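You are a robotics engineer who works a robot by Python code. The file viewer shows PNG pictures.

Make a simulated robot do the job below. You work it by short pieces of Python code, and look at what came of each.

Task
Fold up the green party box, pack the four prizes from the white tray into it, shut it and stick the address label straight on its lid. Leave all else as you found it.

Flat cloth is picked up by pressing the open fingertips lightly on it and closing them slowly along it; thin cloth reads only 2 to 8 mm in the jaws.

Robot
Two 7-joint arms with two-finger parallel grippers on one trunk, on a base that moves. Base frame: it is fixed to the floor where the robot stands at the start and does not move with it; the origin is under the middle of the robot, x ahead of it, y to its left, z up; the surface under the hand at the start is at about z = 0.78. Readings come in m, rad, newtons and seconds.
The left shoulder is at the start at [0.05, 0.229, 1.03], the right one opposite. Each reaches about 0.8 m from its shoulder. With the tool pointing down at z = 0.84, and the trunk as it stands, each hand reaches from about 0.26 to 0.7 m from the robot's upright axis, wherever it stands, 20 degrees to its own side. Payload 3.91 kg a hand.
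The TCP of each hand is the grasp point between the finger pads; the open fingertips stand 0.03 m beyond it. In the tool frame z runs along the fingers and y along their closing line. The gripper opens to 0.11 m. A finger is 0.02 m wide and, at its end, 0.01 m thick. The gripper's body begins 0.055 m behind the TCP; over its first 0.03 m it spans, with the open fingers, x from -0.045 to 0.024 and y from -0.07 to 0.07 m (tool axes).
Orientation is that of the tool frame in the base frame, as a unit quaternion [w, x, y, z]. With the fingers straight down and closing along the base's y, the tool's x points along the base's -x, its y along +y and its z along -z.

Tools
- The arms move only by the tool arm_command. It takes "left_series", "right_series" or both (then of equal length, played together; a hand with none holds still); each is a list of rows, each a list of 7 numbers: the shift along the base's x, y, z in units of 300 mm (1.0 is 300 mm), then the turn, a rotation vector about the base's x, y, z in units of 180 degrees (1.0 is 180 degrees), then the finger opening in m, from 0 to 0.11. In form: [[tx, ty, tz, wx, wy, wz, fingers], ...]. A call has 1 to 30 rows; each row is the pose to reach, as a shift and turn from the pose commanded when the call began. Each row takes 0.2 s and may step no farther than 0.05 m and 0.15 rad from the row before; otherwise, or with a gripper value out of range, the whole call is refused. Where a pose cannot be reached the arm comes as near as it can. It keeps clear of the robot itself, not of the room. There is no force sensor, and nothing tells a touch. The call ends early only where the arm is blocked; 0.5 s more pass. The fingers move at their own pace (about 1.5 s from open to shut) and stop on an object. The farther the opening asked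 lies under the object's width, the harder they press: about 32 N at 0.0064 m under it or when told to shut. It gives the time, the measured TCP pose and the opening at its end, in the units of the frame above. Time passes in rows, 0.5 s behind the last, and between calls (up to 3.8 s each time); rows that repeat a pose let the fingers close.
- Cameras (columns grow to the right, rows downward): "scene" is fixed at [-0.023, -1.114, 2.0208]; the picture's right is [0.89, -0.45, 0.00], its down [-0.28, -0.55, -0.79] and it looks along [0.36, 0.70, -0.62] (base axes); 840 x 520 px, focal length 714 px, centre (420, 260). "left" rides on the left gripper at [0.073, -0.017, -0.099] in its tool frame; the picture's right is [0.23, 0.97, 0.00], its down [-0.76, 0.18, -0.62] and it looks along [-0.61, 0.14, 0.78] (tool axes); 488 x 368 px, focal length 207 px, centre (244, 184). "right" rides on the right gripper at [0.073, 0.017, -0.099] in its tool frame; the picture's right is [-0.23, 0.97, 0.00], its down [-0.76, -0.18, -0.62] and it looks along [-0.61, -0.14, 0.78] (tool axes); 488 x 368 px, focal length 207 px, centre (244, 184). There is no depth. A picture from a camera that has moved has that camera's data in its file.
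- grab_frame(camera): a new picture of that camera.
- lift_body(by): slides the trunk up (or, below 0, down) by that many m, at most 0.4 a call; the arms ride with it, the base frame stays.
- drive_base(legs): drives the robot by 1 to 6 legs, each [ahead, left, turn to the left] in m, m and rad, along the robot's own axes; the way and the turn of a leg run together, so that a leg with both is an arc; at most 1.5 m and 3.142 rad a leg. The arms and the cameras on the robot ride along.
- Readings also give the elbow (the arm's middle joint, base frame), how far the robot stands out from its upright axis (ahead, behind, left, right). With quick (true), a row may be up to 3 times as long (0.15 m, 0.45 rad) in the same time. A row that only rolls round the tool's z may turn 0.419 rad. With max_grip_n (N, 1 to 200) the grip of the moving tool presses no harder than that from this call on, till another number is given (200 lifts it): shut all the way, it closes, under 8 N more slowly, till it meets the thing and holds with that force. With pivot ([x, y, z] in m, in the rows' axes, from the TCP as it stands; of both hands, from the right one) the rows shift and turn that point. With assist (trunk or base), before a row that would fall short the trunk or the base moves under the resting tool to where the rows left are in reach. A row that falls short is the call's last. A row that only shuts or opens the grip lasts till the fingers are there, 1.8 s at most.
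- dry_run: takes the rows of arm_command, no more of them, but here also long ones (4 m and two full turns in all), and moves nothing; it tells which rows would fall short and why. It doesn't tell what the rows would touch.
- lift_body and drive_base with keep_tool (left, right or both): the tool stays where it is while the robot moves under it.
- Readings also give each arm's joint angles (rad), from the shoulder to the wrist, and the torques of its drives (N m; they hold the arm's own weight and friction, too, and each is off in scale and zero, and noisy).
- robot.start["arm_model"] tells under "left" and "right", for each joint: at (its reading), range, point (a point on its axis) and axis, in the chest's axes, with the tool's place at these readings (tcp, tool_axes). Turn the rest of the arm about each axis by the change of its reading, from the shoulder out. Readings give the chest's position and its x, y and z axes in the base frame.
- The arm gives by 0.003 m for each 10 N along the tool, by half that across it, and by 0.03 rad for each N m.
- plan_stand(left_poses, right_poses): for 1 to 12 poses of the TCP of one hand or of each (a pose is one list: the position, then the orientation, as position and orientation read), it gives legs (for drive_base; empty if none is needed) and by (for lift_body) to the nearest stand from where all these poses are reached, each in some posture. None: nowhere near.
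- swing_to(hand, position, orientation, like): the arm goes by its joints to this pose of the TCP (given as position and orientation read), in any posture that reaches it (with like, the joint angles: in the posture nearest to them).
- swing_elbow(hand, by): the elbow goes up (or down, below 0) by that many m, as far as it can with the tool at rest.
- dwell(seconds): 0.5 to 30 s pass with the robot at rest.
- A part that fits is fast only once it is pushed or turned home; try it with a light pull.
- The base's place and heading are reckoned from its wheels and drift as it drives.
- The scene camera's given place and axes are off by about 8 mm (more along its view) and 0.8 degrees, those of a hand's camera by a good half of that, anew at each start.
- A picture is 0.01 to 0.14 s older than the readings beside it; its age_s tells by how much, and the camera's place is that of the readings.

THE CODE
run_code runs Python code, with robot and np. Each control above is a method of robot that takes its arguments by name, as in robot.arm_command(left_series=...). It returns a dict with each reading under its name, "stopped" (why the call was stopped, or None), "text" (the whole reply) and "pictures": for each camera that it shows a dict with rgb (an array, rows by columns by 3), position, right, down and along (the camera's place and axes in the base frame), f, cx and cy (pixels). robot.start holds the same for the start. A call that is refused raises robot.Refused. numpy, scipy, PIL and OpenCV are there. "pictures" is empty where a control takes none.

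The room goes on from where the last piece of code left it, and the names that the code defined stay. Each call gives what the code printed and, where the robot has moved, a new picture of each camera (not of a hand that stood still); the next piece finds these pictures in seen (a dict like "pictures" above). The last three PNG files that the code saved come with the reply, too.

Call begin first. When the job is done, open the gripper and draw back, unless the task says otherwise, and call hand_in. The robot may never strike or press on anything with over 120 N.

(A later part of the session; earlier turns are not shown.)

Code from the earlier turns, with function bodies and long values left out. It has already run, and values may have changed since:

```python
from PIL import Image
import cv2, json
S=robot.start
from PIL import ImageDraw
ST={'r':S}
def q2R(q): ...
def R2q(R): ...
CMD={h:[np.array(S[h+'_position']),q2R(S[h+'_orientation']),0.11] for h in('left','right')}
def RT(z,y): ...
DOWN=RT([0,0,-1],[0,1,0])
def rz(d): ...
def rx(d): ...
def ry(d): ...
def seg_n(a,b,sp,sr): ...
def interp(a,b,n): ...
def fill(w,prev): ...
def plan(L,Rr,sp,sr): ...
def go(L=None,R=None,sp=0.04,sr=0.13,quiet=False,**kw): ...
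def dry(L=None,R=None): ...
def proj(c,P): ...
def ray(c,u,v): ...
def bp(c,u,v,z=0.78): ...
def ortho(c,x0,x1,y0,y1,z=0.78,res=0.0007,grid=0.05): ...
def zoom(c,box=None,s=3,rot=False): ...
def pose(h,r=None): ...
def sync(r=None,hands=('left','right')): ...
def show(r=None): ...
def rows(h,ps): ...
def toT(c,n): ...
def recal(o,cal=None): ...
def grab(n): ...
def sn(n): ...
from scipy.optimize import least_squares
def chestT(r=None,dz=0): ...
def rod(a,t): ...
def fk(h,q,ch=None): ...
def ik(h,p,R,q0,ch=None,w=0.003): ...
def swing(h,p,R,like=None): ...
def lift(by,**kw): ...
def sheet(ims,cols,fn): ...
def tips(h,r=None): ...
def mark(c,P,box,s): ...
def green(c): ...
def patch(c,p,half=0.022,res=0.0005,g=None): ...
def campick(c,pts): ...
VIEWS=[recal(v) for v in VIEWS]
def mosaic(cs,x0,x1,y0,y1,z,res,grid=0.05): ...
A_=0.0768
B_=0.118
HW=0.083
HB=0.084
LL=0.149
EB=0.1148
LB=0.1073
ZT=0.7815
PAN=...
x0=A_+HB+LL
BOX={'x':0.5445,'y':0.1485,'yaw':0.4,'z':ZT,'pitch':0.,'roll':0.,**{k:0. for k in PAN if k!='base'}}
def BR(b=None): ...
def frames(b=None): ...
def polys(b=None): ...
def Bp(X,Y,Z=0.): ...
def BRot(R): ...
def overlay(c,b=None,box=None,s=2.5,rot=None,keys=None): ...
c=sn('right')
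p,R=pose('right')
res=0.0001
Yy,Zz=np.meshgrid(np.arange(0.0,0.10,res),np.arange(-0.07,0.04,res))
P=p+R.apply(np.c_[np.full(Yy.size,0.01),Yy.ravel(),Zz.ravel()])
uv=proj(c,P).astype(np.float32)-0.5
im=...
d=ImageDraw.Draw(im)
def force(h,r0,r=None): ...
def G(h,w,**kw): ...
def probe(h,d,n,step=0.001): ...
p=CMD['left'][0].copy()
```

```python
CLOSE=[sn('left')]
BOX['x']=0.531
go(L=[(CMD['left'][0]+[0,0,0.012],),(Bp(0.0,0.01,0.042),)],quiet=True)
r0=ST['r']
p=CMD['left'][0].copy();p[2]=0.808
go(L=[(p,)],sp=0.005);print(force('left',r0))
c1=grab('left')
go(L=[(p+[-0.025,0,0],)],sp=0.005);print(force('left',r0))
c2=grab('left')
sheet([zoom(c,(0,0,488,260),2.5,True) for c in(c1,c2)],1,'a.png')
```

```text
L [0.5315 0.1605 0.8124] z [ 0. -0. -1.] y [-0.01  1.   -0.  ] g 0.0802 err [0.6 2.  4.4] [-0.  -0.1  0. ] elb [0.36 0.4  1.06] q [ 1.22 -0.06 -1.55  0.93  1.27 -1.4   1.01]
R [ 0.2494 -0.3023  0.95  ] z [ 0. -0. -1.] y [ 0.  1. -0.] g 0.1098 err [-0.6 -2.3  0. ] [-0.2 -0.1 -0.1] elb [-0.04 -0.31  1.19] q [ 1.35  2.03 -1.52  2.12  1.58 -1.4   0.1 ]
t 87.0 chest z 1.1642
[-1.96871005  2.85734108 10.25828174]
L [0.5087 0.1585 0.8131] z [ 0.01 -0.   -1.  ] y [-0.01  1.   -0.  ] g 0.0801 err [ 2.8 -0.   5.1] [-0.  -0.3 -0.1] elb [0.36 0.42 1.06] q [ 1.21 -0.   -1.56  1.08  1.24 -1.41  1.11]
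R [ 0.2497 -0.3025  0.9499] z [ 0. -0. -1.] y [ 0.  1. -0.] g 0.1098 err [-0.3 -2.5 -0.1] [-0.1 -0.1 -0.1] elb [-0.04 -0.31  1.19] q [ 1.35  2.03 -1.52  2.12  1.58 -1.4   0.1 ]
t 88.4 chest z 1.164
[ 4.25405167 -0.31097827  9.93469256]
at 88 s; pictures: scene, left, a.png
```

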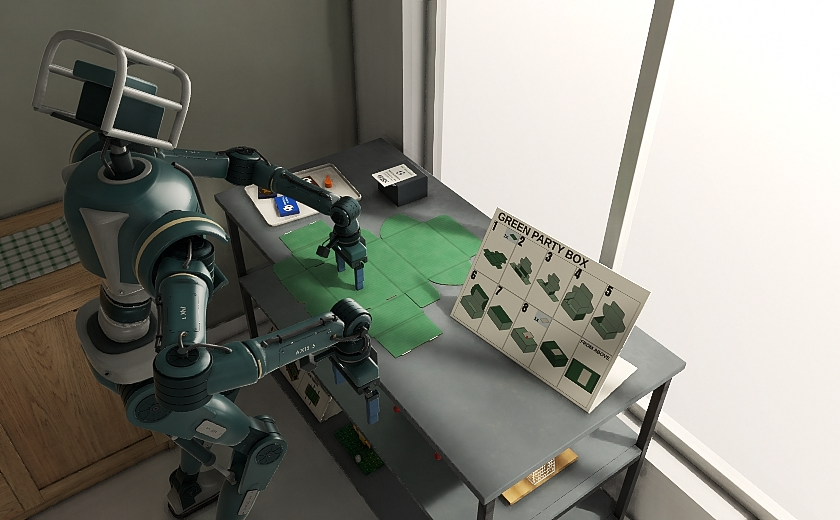

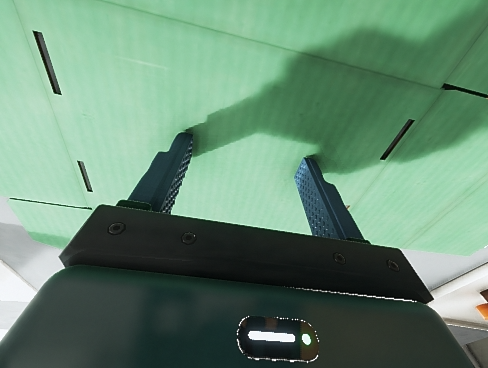

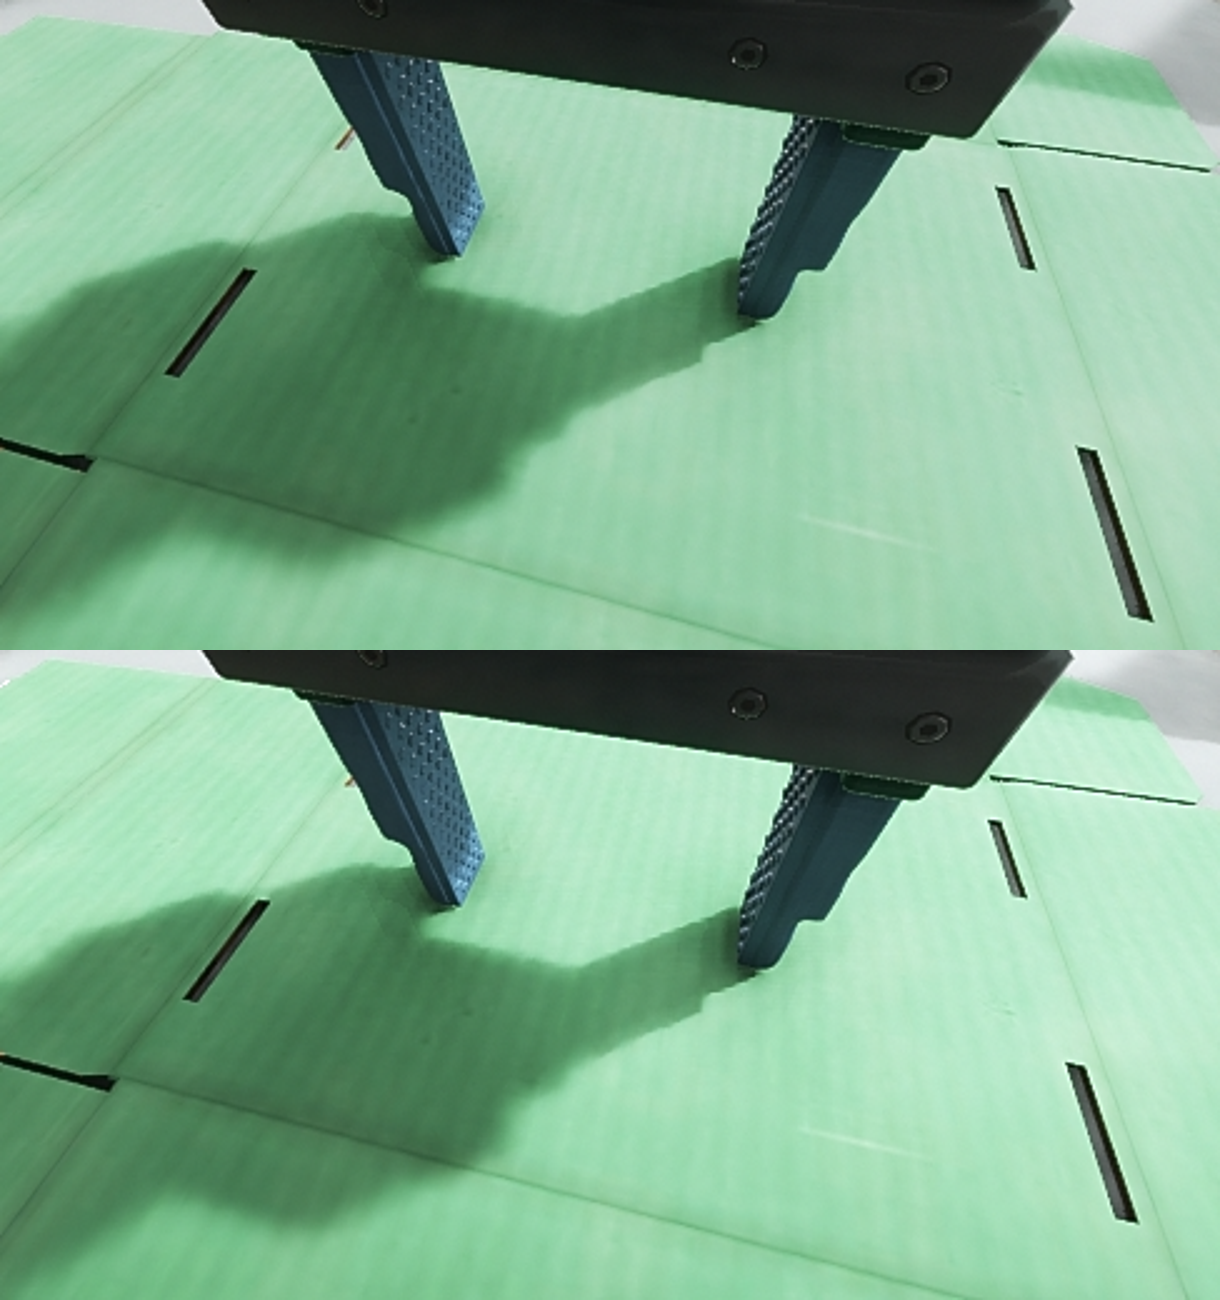

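```python
from matplotlib.path import Path as MPath
```

```text
Traceback (most recent call last):
  File "code20", line 2, in <module>
    from matplotlib.path import Path as MPath
ModuleNotFoundError: No module named 'matplotlib'
at 88 s; pictures: none, as the robot has not moved
```

```python
def inpoly(poly,pts):
    x,y=pts[:,0],pts[:,1];ins=np.zeros(len(pts),bool);n=len(poly)
    for i in range(n):
        x1,y1=poly[i];x2,y2=poly[(i+1)%n]
        if y1!=y2: ins^=((y1>y)!=(y2>y))&(x<(x2-x1)*(y-y1)/(y2-y1)+x1)
    return ins
SLOTS=[[(sx*0.0405-0.016,sy*0.1122-0.003),(sx*0.0405+0.016,sy*0.1122-0.003),(sx*0.0405+0.016,sy*0.1122+0.003),(sx*0.0405-0.016,sy*0.1122+0.003)] for sx in(-1,1) for sy in(-1,1)]
def samples(step=0.005):
    out=[]
    for k,pl in [(k,v[3]) for k,v in PAN.items() if k[0]!='t' or k=='tuck']+[('base',s) for s in SLOTS]:
        pl=np.array(pl)
        for i in range(len(pl)):
            a,e=pl[i],pl[(i+1)%len(pl)];L=np.linalg.norm(e-a);n=max(1,int(L/step))
            for t in (np.arange(n)+.5)/n: out.append((k,np.r_[a+(e-a)*t,0],np.r_[(e-a)/L,0]))
    return np.array([o[0] for o in out]),np.array([o[1] for o in out]),np.array([o[2] for o in out])
SK,SP,SD=samples()
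def wpts(b,idx=None,PP=None):
    T=frames(b);PP=SP if PP is None else PP;o=np.zeros_like(PP)
    for k in T:
        m=SK==k;o[m]=PP[m]@T[k][0].T+T[k][1]
    return o if idx is None else o[idx]
def gboxes(h,r=None):
    r=r or ST['r'];p,R=pose(h,r);return gb(p,R,r[h+'_grip_width'],h)
def gb(p,R,g,h):
    sy=-0.017 if h=='left' else 0.017
    B=[((-.01,g/2,0),(.01,g/2+.01,.031)),((-.01,-g/2-.01,0),(.01,-g/2,.031)),((-.01,g/2,-.055),(.01,g/2+.016,0)),((-.01,-g/2-.016,-.055),(.01,-g/2,0)),((-.045,-.07,-.085),(.024,.07,-.055)),((-.05,-.062,-.125),(.03,.062,-.085)),((-.04,-.04,-.23),(.04,.04,-.125)),((.055,sy-.018,-.125),(.097,sy+.018,-.088))]
    return [(p,R.as_matrix(),np.array(a),np.array(b)) for a,b in B]
_grab=grab
def grab(n):
    c=_grab(n);c['occ']={h:gboxes(h) for h in('left','right')};c['rd']=ST['r'];return c
def visible(c,P,b):
    o=c['position'];D=P-o;vis=(D@c['along'])>0.03;T=frames(b);L=np.linalg.norm(D,axis=1)
    for k,(R,t) in T.items():
        ol=R.T@(o-t);Dl=D@R;s=-ol[2]/np.where(np.abs(Dl[:,2])<1e-9,1e-9,Dl[:,2])
        vis&=~((s>0)&((1-s)*L>0.004)&inpoly(PAN[k][3],(ol+Dl*s[:,None])[:,:2]))
    for h,bs in c.get('occ',{}).items():
        for i,(p,R,lo,hi) in enumerate(bs):
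            if h==c['name'] and i>4: continue
            m=0.002 if h==c['name'] else 0.006
            ol=R.T@(o-p);Dl=D@R;Dl=np.where(np.abs(Dl)<1e-9,1e-9,Dl);t1=(lo-m-ol)/Dl;t2=(hi+m-ol)/Dl
            tn=np.minimum(t1,t2).max(1);tf=np.maximum(t1,t2).min(1);vis&=~((tn<tf)&(tn<1)&(tf>0))
    return vis
from scipy.ndimage import map_coordinates
def fit(cs,free,b=None,rng=(10,6,4,3),verbose=True,keys=None):
    b=dict(b or BOX);sc=np.array([0.001 if k in 'x y z'.split() else 1. for k in free])
    for W in rng:
        P=wpts(b);P2=wpts(b,PP=SP+SD*0.001);obs=[]
        for c in cs:
            v=visible(c,P,b);uv=proj(c,P);H_,W_=c['rgb'].shape[:2];w=max(2,int(W*0.6)) if c['name']=='scene' else W
            v&=(uv[:,0]>w+2)&(uv[:,0]<W_-w-2)&(uv[:,1]>w+2)&(uv[:,1]<H_-w-2)
            if keys: v&=np.isin(SK,keys)
            idx=np.where(v)[0]
            if not len(idx): continue
            t=proj(c,P2[idx])-uv[idx];t/=np.linalg.norm(t,axis=1)[:,None]+1e-9;n=np.c_[-t[:,1],t[:,0]]
            a=np.arange(-w-1,w+1.01,0.5);img=cv2.GaussianBlur(c['rgb'].astype(np.float32),(0,0),0.7);g=cv2.GaussianBlur(green(c),(0,0),0.7)
            lum=np.log(img.mean(-1)+20);pg=0;pl=0
            for o in(-1.5,0,1.5):
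                Q=uv[idx][:,None]+n[:,None]*a[None,:,None]+t[:,None]*o-0.5
                pg=pg+map_coordinates(g,[Q[...,1],Q[...,0]],order=1)/3;pl=pl+map_coordinates(lum,[Q[...,1],Q[...,0]],order=1)/3
            e=np.abs(pg[:,2:]-pg[:,:-2])*8+np.abs(pl[:,2:]-pl[:,:-2]);e*=np.maximum(pg[:,2:],pg[:,:-2])>0.04
            j=(np.minimum(e,0.25)*np.exp(-(a[1:-1]/w)**2/2)+0.05*e).argmax(1);ok=e[np.arange(len(j)),j]>0.05
            obs.append((c,idx[ok],n[ok],(uv[idx]+n*a[1:-1][j][:,None])[ok]))
        x0=np.array([b[k] for k in free])
        def f(x):
            P=wpts({**b,**dict(zip(free,x0+x*sc))})
            return np.concatenate([((proj(c,P[i])-q)*n).sum(1) for c,i,n,q in obs]+[0.03*x])
        s=least_squares(f,np.zeros(len(free)),loss='cauchy',f_scale=max(0.7,W/5),diff_step=None,max_nfev=30);b.update(dict(zip(free,map(float,x0+s.x*sc))))
    if verbose: print({k:round(b[k],4 if k in 'x y z'.split() else 1) for k in free},'n',len(s.fun),'med',round(float(np.median(np.abs(s.fun))),2))
    return b
def overlay(c,b=None,box=None,s=None,rot=None,keys=None):
    sc=c['name']=='scene';b=b or BOX
    box=box or ((220,110,500,370) if sc else (0,0,488,260));s=s or (4 if sc else 2.5)
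    im=zoom(c,box,s);d=ImageDraw.Draw(im);P=wpts(b);v=visible(c,P,b)
    for k,(u,w) in zip(SK[v],(proj(c,P[v])-box[:2])*s):
        if keys and k not in keys: continue
        d.ellipse((u-1.2,w-1.2,u+1.2,w+1.2),fill=(255,0,255) if k[0] in 'edi' else (255,40,0))
    return im.rotate(180) if (not sc if rot is None else rot) else im
p=CMD['left'][0].copy();p[2]=0.807
go(L=[(p,),(p+[-0.035,0,0],)],sp=0.005)
go(L=[(CMD['left'][0]+[0.003,0,0.02],),(CMD['left'][0]+[0.0,0,0.10],None,0.11)])
BOX['x']=0.485;BOX['z']=ZT=0.7825
cs=[grab('scene'),grab('left')]
BOX=fit(cs,['x','y','yaw','z','F'])
overlay(cs[0]).save('a.png');overlay(cs[1]).save('b.png')
```

```text
L [0.4741 0.1587 0.8122] z [ 0.01 -0.   -1.  ] y [-0.  1. -0.] g 0.08 err [3.2 0.2 5.2] [-0.  -0.5 -0.2] elb [0.36 0.43 1.05] q [ 1.19  0.05 -1.57  1.26  1.2  -1.44  1.24]
R [ 0.2497 -0.3024  0.95  ] z [ 0. -0. -1.] y [ 0.  1. -0.] g 0.1098 err [-0.3 -2.4  0. ] [-0.1 -0.1 -0.1] elb [-0.04 -0.31  1.19] q [ 1.35  2.03 -1.52  2.12  1.58 -1.4   0.1 ]
t 90.2 chest z 1.164
L [0.4713 0.1579 0.907 ] z [ 0.  0. -1.] y [-0.01  1.    0.  ] g 0.1099 err [ 0.4 -0.6  0. ] [ 0.1 -0.2  0.2] elb [0.37 0.44 1.09] q [ 1.34  0.08 -1.47  1.4   1.32 -1.61  1.31]
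R [ 0.25   -0.3026  0.9499] z [-0. -0. -1.] y [ 0.  1. -0.] g 0.1098 err [ 0.  -2.6 -0.1] [-0.1  0.  -0.2] elb [-0.05 -0.31  1.19] q [ 1.36  2.03 -1.51  2.12  1.58 -1.41  0.1 ]
t 91.5 chest z 1.1629
{'x': 0.4892, 'y': 0.1492, 'yaw': 1.4, 'z': 0.78, 'F': 2.9} n 1533 med 0.48
at 91 s; pictures: scene, left, a.png, b.png
```

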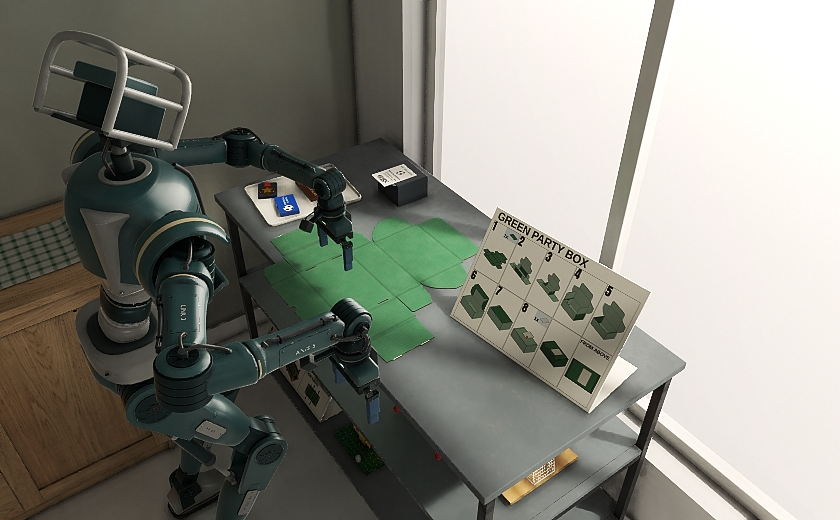

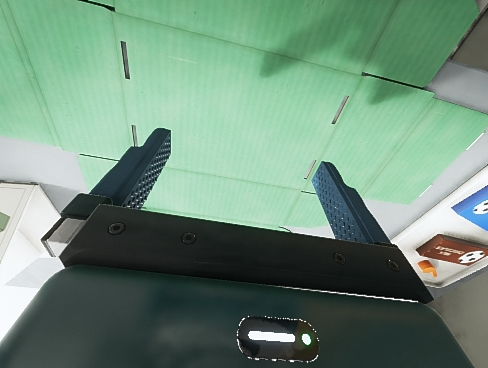

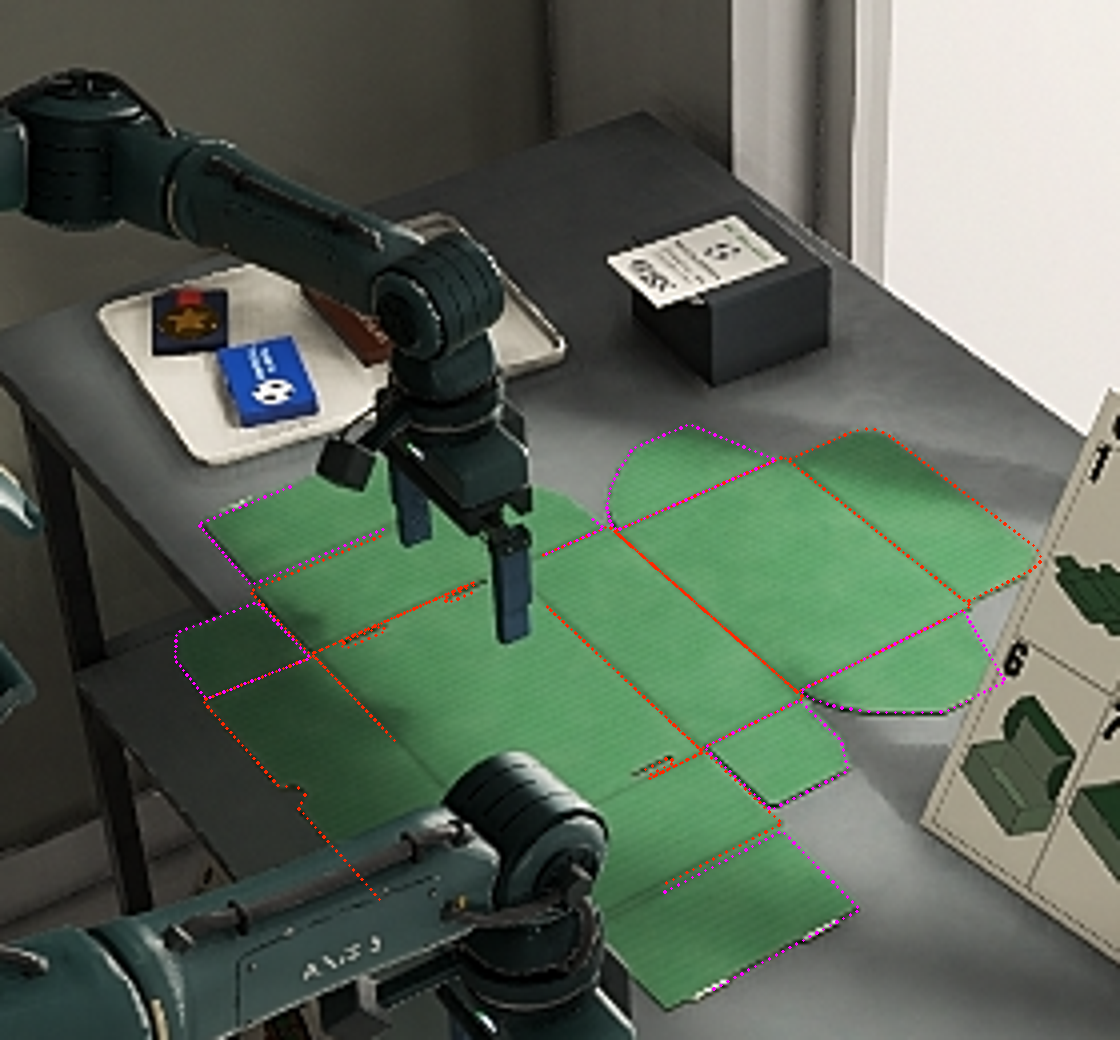

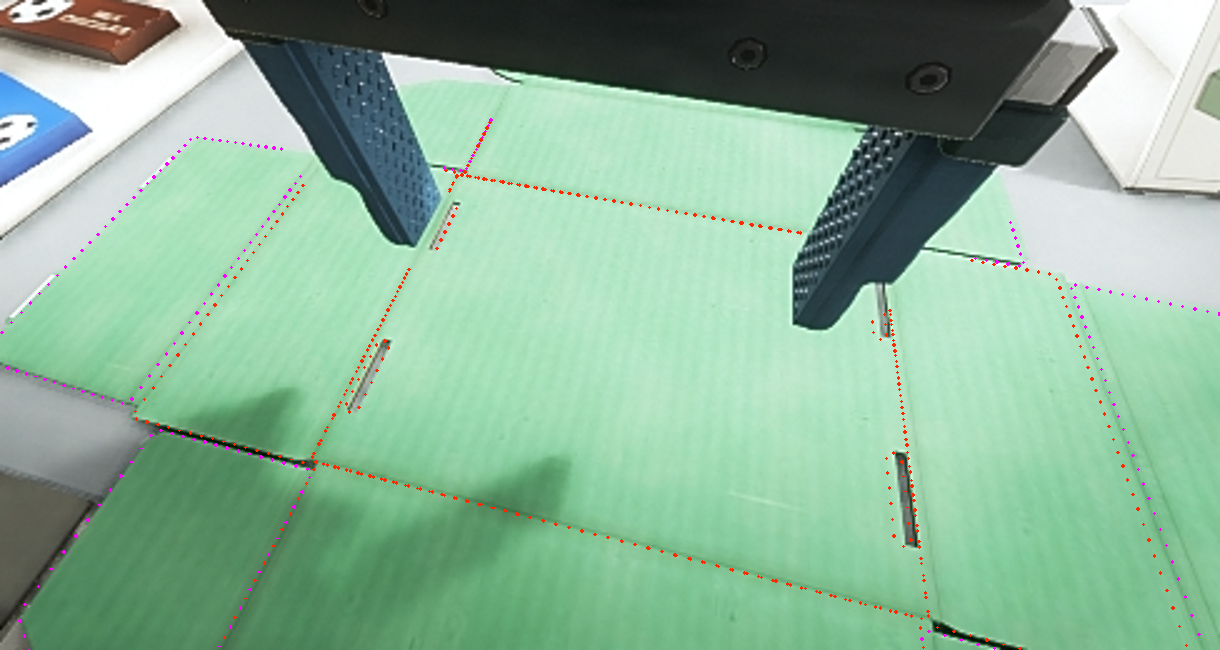

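```python
BOX.update(z=ZT,F=0);BOX=fit(cs,['x','y','yaw'])
Z_=np.array([0,0,1.])
def stickpose(hp,d,th,al,H=0.083,s=0.023,up=Z_,half=0.01,t=0.0015):
    d=np.array(d,float);th=np.radians(th);al=np.radians(al)
    f=d*np.cos(th)+up*np.sin(th);n=d*np.sin(th)-up*np.cos(th);a=d*np.cos(al)+up*np.sin(al);m=-d*np.sin(al)+up*np.cos(al)
    K=f*H-a*s if th<al else f*(H-s)
    return hp+K+n*t-m*half+a*0.031
dF=rz(BOX['yaw']).apply([-1,0,0]);hF=Bp(-A_,-0.07)
RS=BRot(ry(-35)*DOWN)
w=[(stickpose(hF,dF,-12,55)+[-0.05,-0.1,0.06],RS,0.0),(stickpose(hF,dF,-12,55)+[-0.04,0,0.0],),(stickpose(hF,dF,-12,55),)]
dry(R=w+[(stickpose(hF,dF,t,55),) for t in(30,60,90,120)])
go(L=[(Bp(0.005,0.055,0.05),BRot(DOWN),0.07)],quiet=True)
go(L=[(Bp(0.005,0.055,0.0255),)],sp=0.008)
go(R=w,sp=0.03)
```

```text
{'x': 0.4889, 'y': 0.1483, 'yaw': 1.3} n 1532 med 0.5
right hand would fall short: row 1, 2, 3, 4, 5, 6, 7 (row 1: joint 4 at its end (1 is at the shoulder); short by 0.167 m and 0.332 rad; another posture of the arm reaches the last pose; with assist the robot looks for a place from which the rows are in reach)
L [0.4926 0.2034 0.8127] z [ 0. -0. -1.] y [-0.02  1.   -0.  ] g 0.0691 err [-0.1 -0.   4.7] [-0.  -0.1 -0. ] elb [0.36 0.47 1.05] q [ 1.2   0.16 -1.56  1.3   1.22 -1.43  1.18]
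R [ 0.2487 -0.3016  0.9511] z [ 0. -0. -1.] y [ 0.  1. -0.] g 0.1098 err [-1.3 -1.6  1.1] [-0.2 -0.1 -0.1] elb [-0.04 -0.31  1.19] q [ 1.36  2.03 -1.52  2.12  1.58 -1.4   0.1 ]
t 93.6 chest z 1.1631
L [0.4926 0.2034 0.8127] z [ 0.  0. -1.] y [-0.02  1.    0.  ] g 0.0693 err [-0.1 -0.   4.7] [ 0.  0. -0.] elb [0.36 0.47 1.05] q [ 1.21  0.17 -1.56  1.31  1.24 -1.44  1.18]
R [ 0.2613 -0.1779  0.8918] z [ 0.27  0.   -0.96] y [-0.01  1.   -0.  ] g 0.0503 err [ -58.8 -252.3  127.2] [-0.4 19.2 -0.7] elb [-0.04 -0.31  1.18] q [ 1.29  1.99 -1.76  2.52  1.09 -0.99  0.64]
t 95.1 chest z 1.1577
at 95 s; pictures: scene, right, left
```

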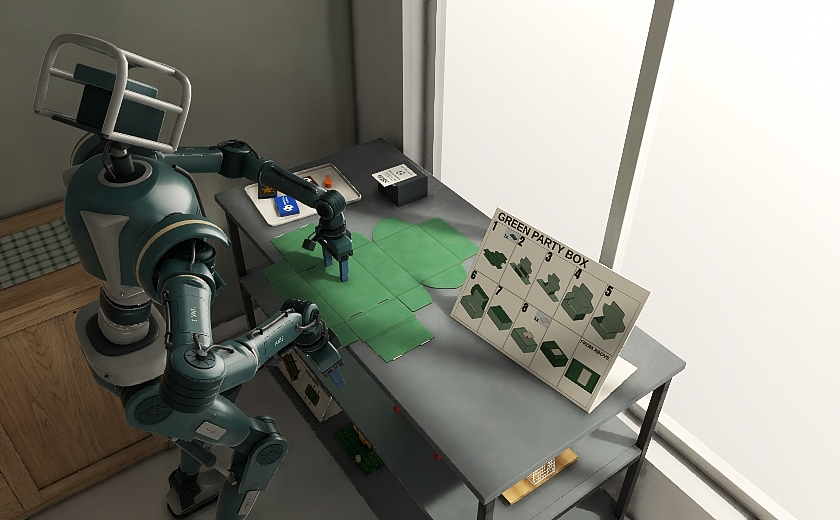

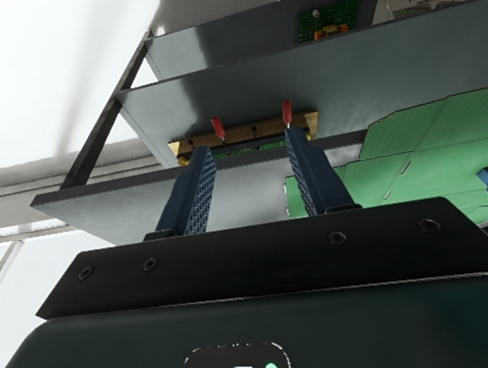

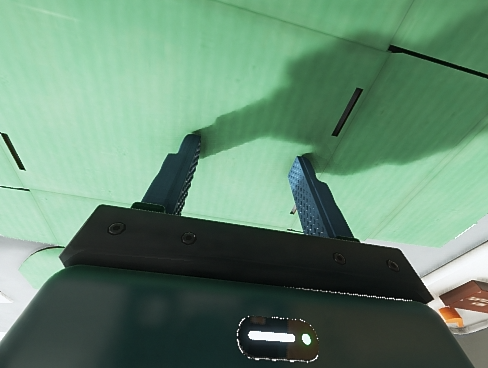

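```python
print(ST['r']['text'][:500]);print([k for k in ST['r']])
sync(hands=('right',));CMD['right'][2]=0.05
def reach(P):
    n=len(next(iter(P.values())));idx=sorted(set(np.linspace(0,n-1,min(n,30)).round().astype(int)))
    t=robot.dry_run(**{h+'_series':rows(h,[P[h][i] for i in idx]) for h in P})['text']
    return None if t.startswith('every row') else t
def go(L=None,R=None,sp=0.04,sr=0.13,quiet=False,check=True,**kw):
    P=plan(L,R,sp,sr);n=len(next(iter(P.values())));i=0
    if check:
        t=reach(P)
        if t: raise RuntimeError('not in reach (%d rows): '%n+t)
    while i<n:
        m=min(30,n-i)
        while any((P[h][i+k][1]*CMD[h][1].inv()).magnitude()>2.9 for h in P for k in range(m)): m-=1
        r=robot.arm_command(**{h+'_series':rows(h,P[h][i:i+m]) for h in P},**kw)
        ST['r']=r
        for h in P: CMD[h]=list(P[h][i+m-1])
        i+=m
        if r['stopped'] or 'short' in r['text'] or any(np.linalg.norm(pose(h)[0]-CMD[h][0])>0.02 for h in P):
            print('STOPPED',r['stopped']);print(r['text'][:500]);show(r);sync(hands=tuple(P));raise RuntimeError('stopped')
    if not quiet: show(r)
    return r
def dry(L=None,R=None):
    t=reach(plan(L,R,0.04,0.13));print(t or 'ok');return t
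for RR in (RS,BRot(rz(25)*ry(-35)*DOWN)):
    w=[([0.33,-0.16,0.88],None,0),([0.33,-0.12,0.80],RR),(stickpose(hF,dF,-12,55)+[-0.03,-0.0,0.0],),(stickpose(hF,dF,-12,55),)]
    dry(R=w+[(stickpose(hF,dF,t,55),) for t in(30,60,90,120)])
print(w)
```

```text
t: 95.1
left_position: [0.4585, 0.2716, 0.8127]
left_orientation: [0.0, -0.083, 0.997, 0.0]
left_grip_width: 0.0693
left_joint angles: [1.213, 0.168, -1.56, 1.309, 1.239, -1.435, 1.185]
left_joint torques: [9.42, -1.44, 4.22, 0.73, 0.01, 0.55, 0.18]
left_elbow: [0.2894, 0.5141, 1.0499]
right_position: [0.284, -0.1388, 0.8918]
right_orientation: [0.137, -0.076, 0.988, 0.01]
right_grip_width: 0.0503
right_joint angles: [1.29, 1.988, -1.765, 2.519, 1.087, -0.991, 0.642]
right_joint torques: [0.97, 
['stopped', 'text', 't', 'left_position', 'left_orientation', 'left_grip_width', 'left_joint angles', 'left_joint torques', 'left_elbow', 'right_position', 'right_orientation', 'right_grip_width', 'right_joint angles', 'right_joint torques', 'right_elbow', 'right hand out of reach, approached as far as the arm can', "right joints allow a turn about the tool's z of", 'trunk travel left (down, up)', 'robot x, y, heading', 'stands out', 'chest position', 'chest axes', 'pictures']
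ok
ok
[([0.33, -0.16, 0.88], None, 0), ([0.33, -0.12, 0.8], Rotation.from_matrix(array([[-0.73417391, -0.44352732,  0.51407411],
                            [-0.36331631,  0.89626085,  0.25439682],
                            [-0.57357644,  0.        , -0.81915204]]))), (array([0.29009798, 0.07440395, 0.76459356]),), (array([0.32009798, 0.07440395, 0.76459356]),)]
at 95 s; pictures: scene
```

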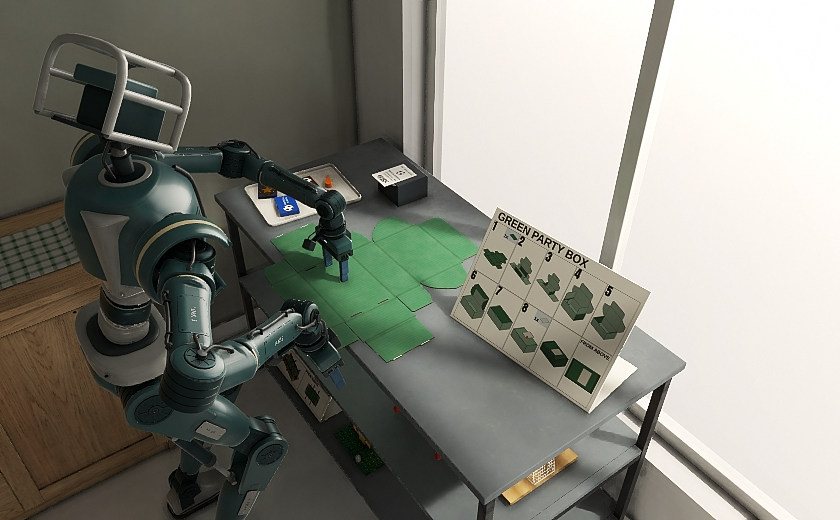

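```python
def go(L=None,R=None,sp=0.04,sr=0.13,quiet=False,check=True,**kw):
    P=plan(L,R,sp,sr);n=len(next(iter(P.values())));i=0
    if check:
        t=reach(P)
        if t: raise RuntimeError('not in reach (%d rows): '%n+t)
    while i<n:
        m=min(30,n-i)
        while any((P[h][i+k][1]*CMD[h][1].inv()).magnitude()>2.9 for h in P for k in range(m)): m-=1
        r=robot.arm_command(**{h+'_series':rows(h,P[h][i:i+m]) for h in P},**kw)
        ST['r']=r
        for h in P: CMD[h]=list(P[h][i+m-1])
        i+=m
        ex=[k for k in r if k not in S and 'joints allow' not in k]
        if ex: print({k:r[k] for k in ex})
        if r['stopped'] or any('out of reach' in k for k in ex) or any(np.linalg.norm(pose(h)[0]-CMD[h][0])>0.02 for h in P):
            print('STOPPED',r['stopped']);show(r);sync(hands=tuple(P));raise RuntimeError('stopped')
    if not quiet: show(r)
    return r
w=[([0.32,-0.16,0.88],None,0),([0.31,-0.12,0.79],RS),([0.295,-0.05,0.765],),(stickpose(hF,dF,-12,55)+[-0.025,-0.0,0.0],),(stickpose(hF,dF,-12,55),)]
go(R=w,sp=0.025)
c0=grab('right')
r0=ST['r']
go(R=[(stickpose(hF,dF,t,55),) for t in range(-6,61,6)],sp=0.012);print(force('right',r0))
BOX['F']=60
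cs=[grab('scene'),grab('left'),grab('right')]
BOX=fit(cs,['x','y','yaw','F'])
overlay(cs[0]).save('a.png');sheet([overlay(cs[1]),overlay(cs[2])],1,'b.png')
```

```text
L [0.4926 0.2034 0.8127] z [ 0.  0. -1.] y [-0.02  1.    0.  ] g 0.0693 err [-0.1 -0.   4.7] [ 0.  0. -0.] elb [0.36 0.47 1.05] q [ 1.2   0.16 -1.57  1.3   1.23 -1.42  1.18]
R [0.3191 0.0756 0.7653] z [ 0.57  0.02 -0.82] y [-0.02  1.    0.01] g 0.0 err [-1.   1.2  0.7] [ 0.4 -0.1 -0. ] elb [ 0.25 -0.21  1.01] q [ 0.89  0.72 -1.96  2.26  0.01 -1.48  1.84]
t 99.6 chest z 1.1631
L [0.494  0.2038 0.8128] z [ 0.01  0.   -1.  ] y [-0.03  1.    0.  ] g 0.0694 err [1.4 0.4 4.8] [ 0.1 -0.4  0.5] elb [0.36 0.47 1.05] q [ 1.2   0.16 -1.57  1.3   1.23 -1.42  1.19]
R [0.3536 0.0759 0.854 ] z [ 0.57  0.02 -0.82] y [-0.02  1.    0.  ] g 0.0 err [-2.8  0.7  0.6] [0.1 0.2 0. ] elb [ 0.28 -0.22  1.05] q [ 1.1   0.77 -1.82  2.42  0.31 -1.56  1.74]
t 102.5 chest z 1.1631
[-7.77110031 -2.52570868 -1.34492981]
{'x': 0.4903, 'y': 0.1494, 'yaw': 1.1, 'F': 54.5} n 1564 med 0.5
at 102 s; pictures: scene, right, a.png, b.png
```

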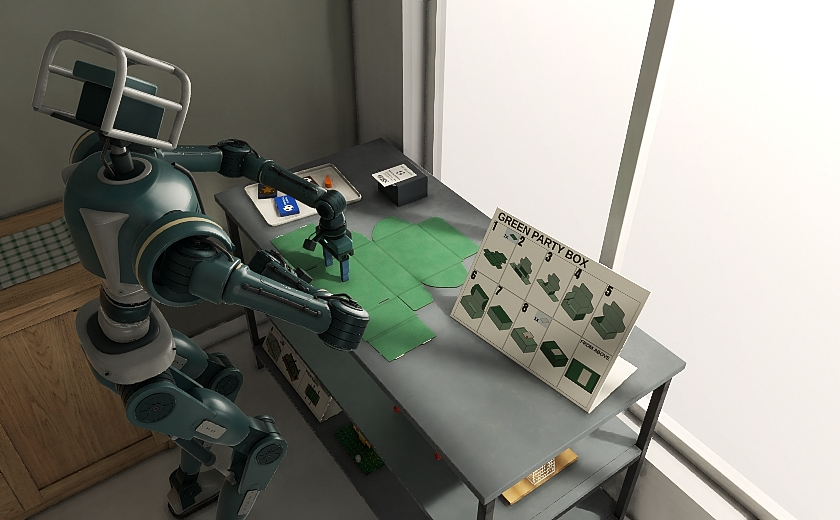

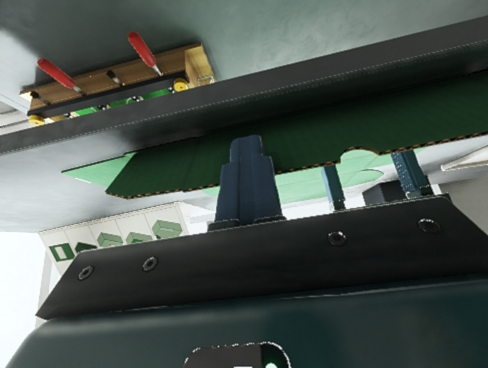

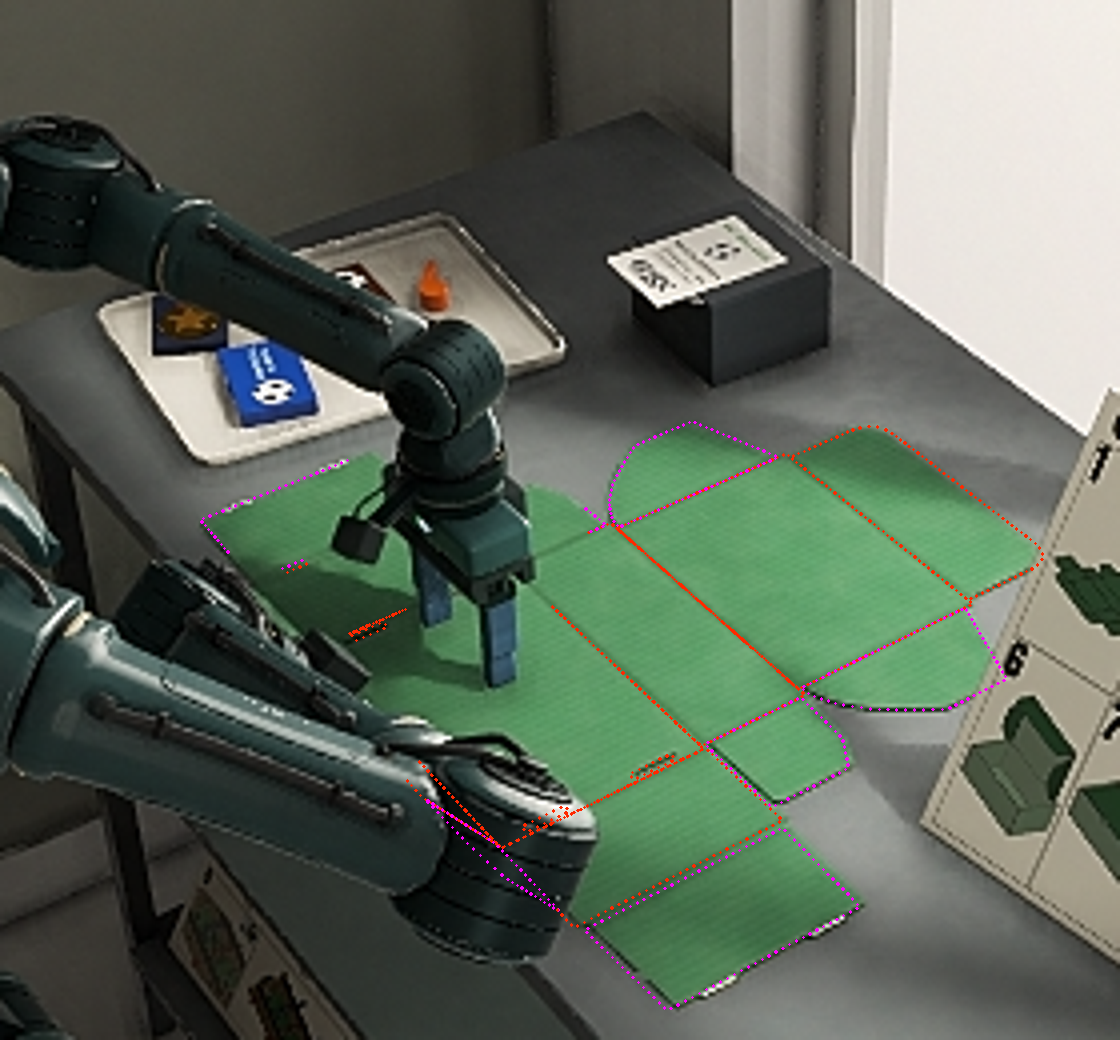

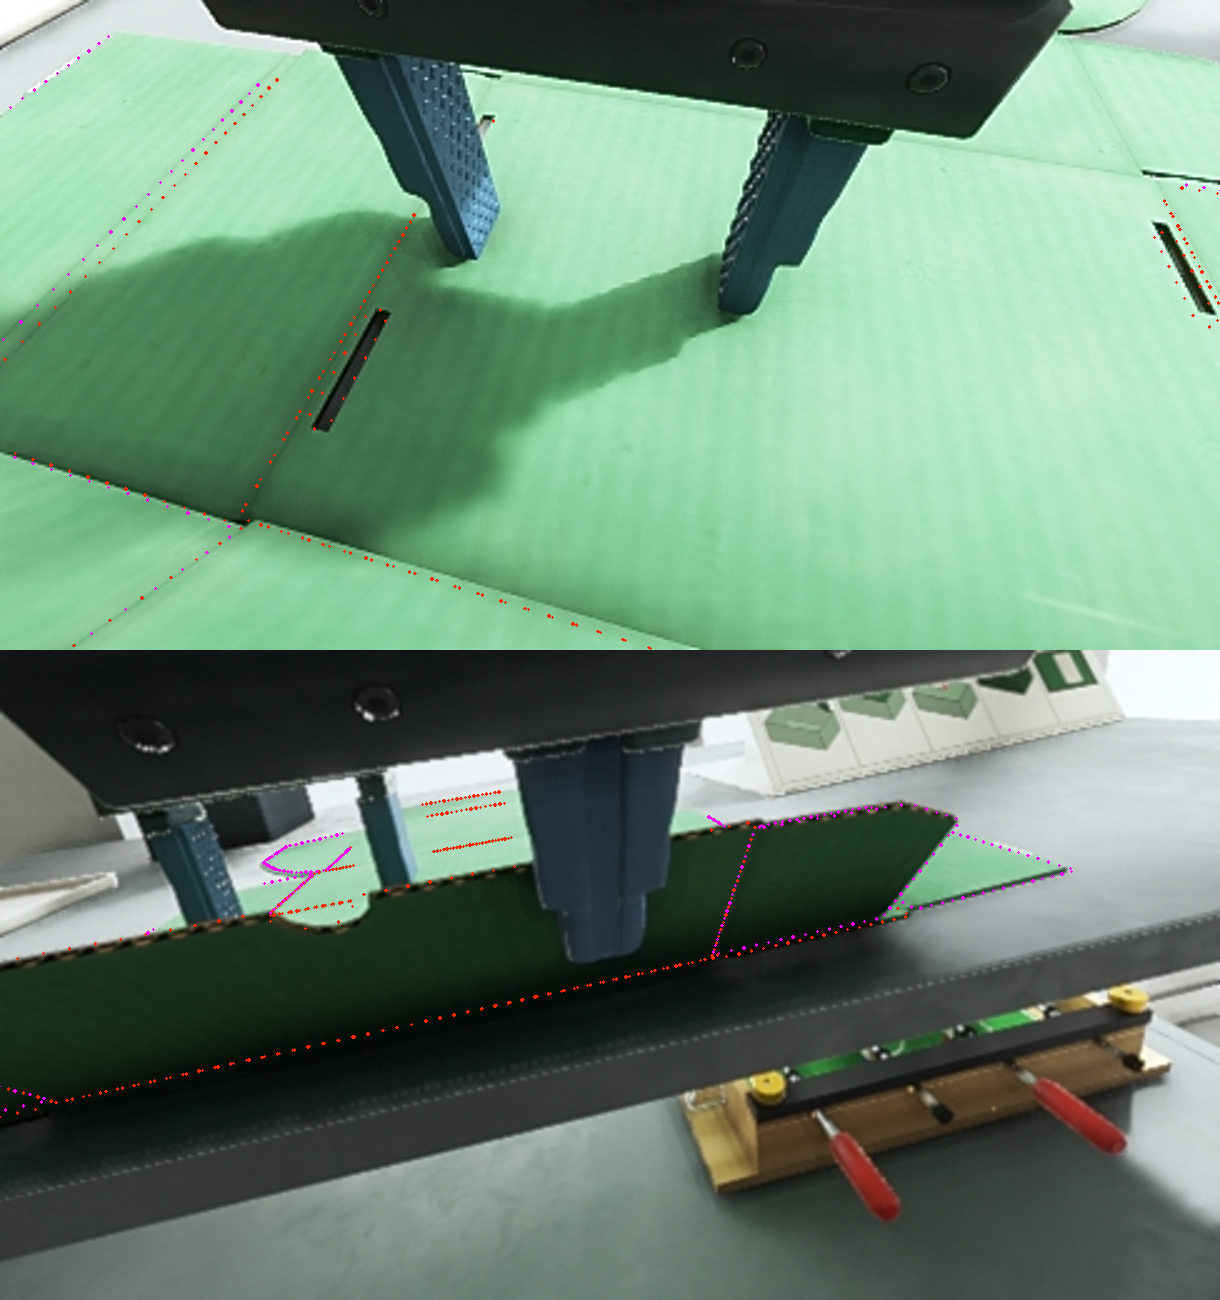

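```python
hF=Bp(-A_,-0.07)
def meas(names,free,save=None,**kw):
    global BOX
    cs=[grab(n) for n in names];BOX=fit(cs,free,**kw)
    if save:
        w=[overlay(c) for c in cs if c['name']!='scene']
        if w: sheet(w,1,'b.png')
        for c in cs:
            if c['name']=='scene': overlay(c).save('a.png')
    return cs
go(R=[(stickpose(hF,dF,t,55),) for t in range(66,97,6)],sp=0.012);print(force('right',r0))
BOX['F']=90;cs=meas(['right','left'],['x','y','yaw','F'])
go(R=[(stickpose(hF,dF,t,55),) for t in range(90,39,-10)],sp=0.02);print(force('right',r0))
c=grab('right');zoom(c,(0,0,488,260),2.5,True).save('a.png')
for f0 in (45,55,65,75,85):
    fit([c],['F'],{**BOX,'F':f0})
```

```text
L [0.4944 0.2037 0.8128] z [ 0.01 -0.   -1.  ] y [-0.03  1.   -0.  ] g 0.0695 err [1.8 0.2 4.8] [-0.  -0.3  0.3] elb [0.36 0.47 1.05] q [ 1.2   0.16 -1.57  1.3   1.23 -1.42  1.18]
R [0.3908 0.0787 0.8622] z [ 0.57  0.02 -0.82] y [-0.02  1.    0.  ] g 0.0 err [-2.9  1.2  0.2] [0.1 0.4 0. ] elb [ 0.29 -0.22  1.06] q [ 1.14  0.76 -1.75  2.33  0.41 -1.5   1.67]
t 103.9 chest z 1.1631
[-8.71017791  0.06268463 -2.99572981]
{'x': 0.4991, 'y': 0.1471, 'yaw': 4.8, 'F': 90.3} n 354 med 0.93
L [0.4944 0.2037 0.8128] z [ 0.01 -0.   -1.  ] y [-0.03  1.   -0.  ] g 0.0695 err [1.8 0.2 4.8] [-0.  -0.3  0.3] elb [0.36 0.47 1.05] q [ 1.21  0.16 -1.57  1.3   1.23 -1.42  1.18]
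R [0.3366 0.0766 0.835 ] z [ 0.57  0.02 -0.82] y [-0.02  1.    0.  ] g 0.0 err [-1.   0.5 -0.5] [ 0.3  0.1 -0.1] elb [ 0.27 -0.22  1.03] q [ 1.03  0.76 -1.85  2.42  0.21 -1.58  1.77]
t 106.1 chest z 1.1625
[-1.65335696  1.61739691 -2.44189922]
{'F': 44.5} n 358 med 1.0
{'F': 44.6} n 356 med 1.0
{'F': 44.7} n 353 med 1.0
{'F': 76.2} n 162 med 1.0
{'F': 86.5} n 161 med 1.0
at 106 s; pictures: scene, right, a.png
```

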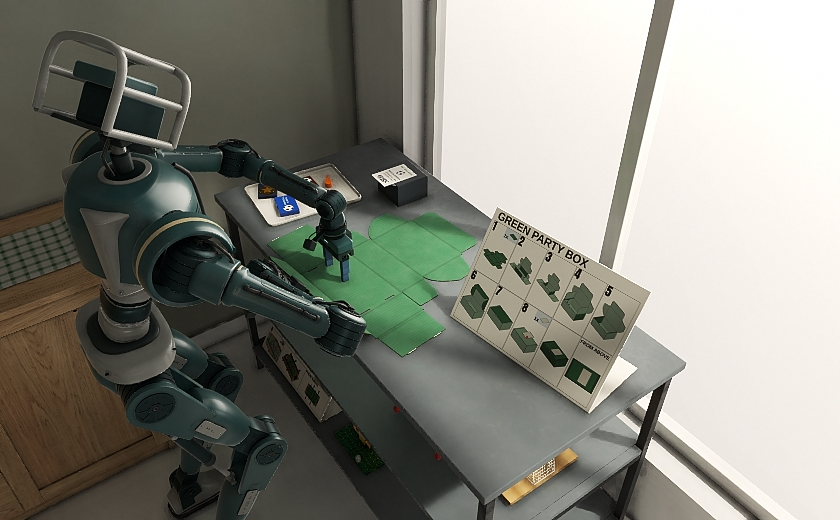

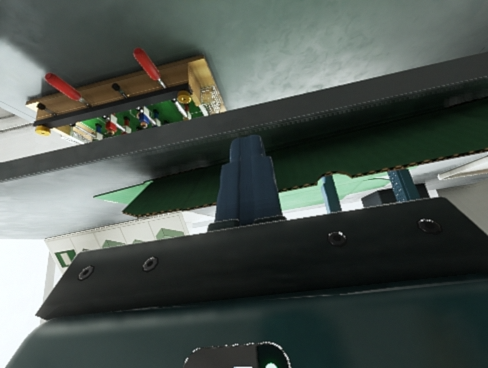

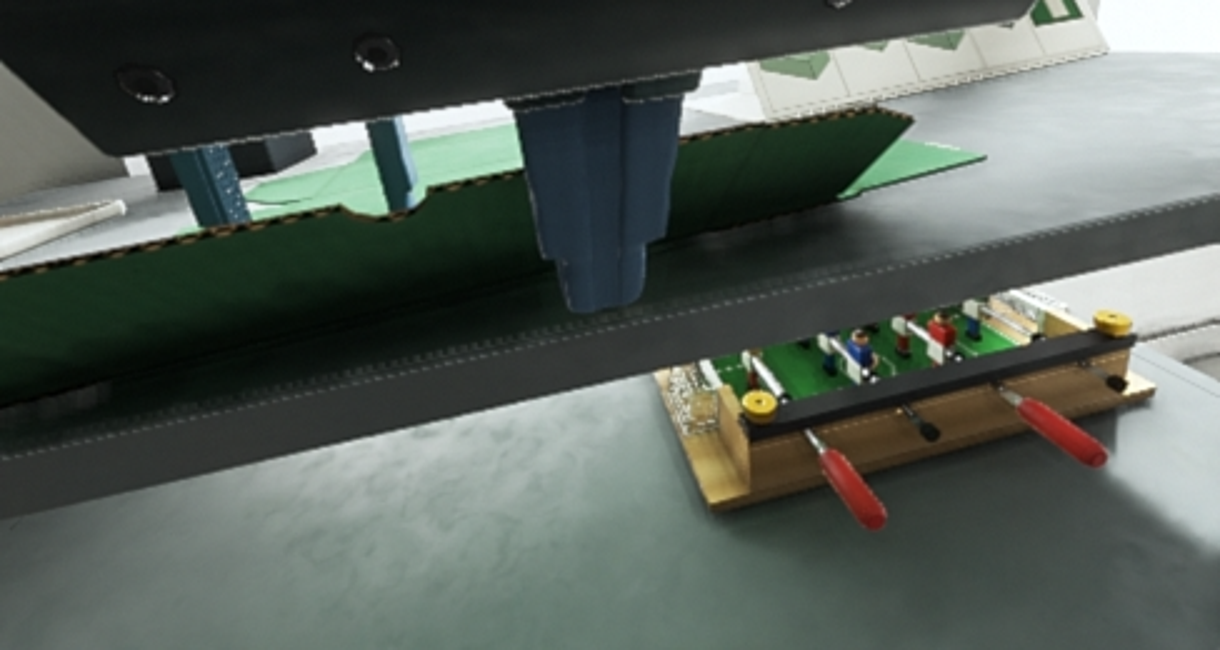

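```python
cs90=cs
go(R=[(CMD['right'][0]+[-0.02,0,-0.01],)],sp=0.02)
BOX['F']=40;cs=meas(['scene','right','left'],['x','y','yaw','F'],1)
robot.dwell(seconds=5);cs=meas(['right'],['F'])
print(fit(cs90,['F','z','pitch'],{**BOX,'F':88})['F'])
```

```text
L [0.4944 0.2037 0.8128] z [ 0.01 -0.   -1.  ] y [-0.03  1.   -0.  ] g 0.0695 err [1.8 0.2 4.8] [-0.  -0.5  0.1] elb [0.36 0.47 1.05] q [ 1.2   0.16 -1.57  1.29  1.23 -1.42  1.18]
R [0.3171 0.0766 0.8263] z [ 0.57  0.02 -0.82] y [-0.02  1.    0.  ] g 0.0 err [-0.5  0.4  0.8] [0.2 0.  0.1] elb [ 0.27 -0.22  1.03] q [ 0.99  0.74 -1.91  2.44  0.14 -1.61  1.81]
t 106.8 chest z 1.1629
{'x': 0.501, 'y': 0.148, 'yaw': 5.8, 'F': 43.6} n 1589 med 0.5
{'F': 43.7} n 250 med 0.5
{'F': 92.8, 'z': 0.7823, 'pitch': -2.4} n 396 med 1.03
92.7582285830909
at 112 s; pictures: scene, right, b.png, a.png
```

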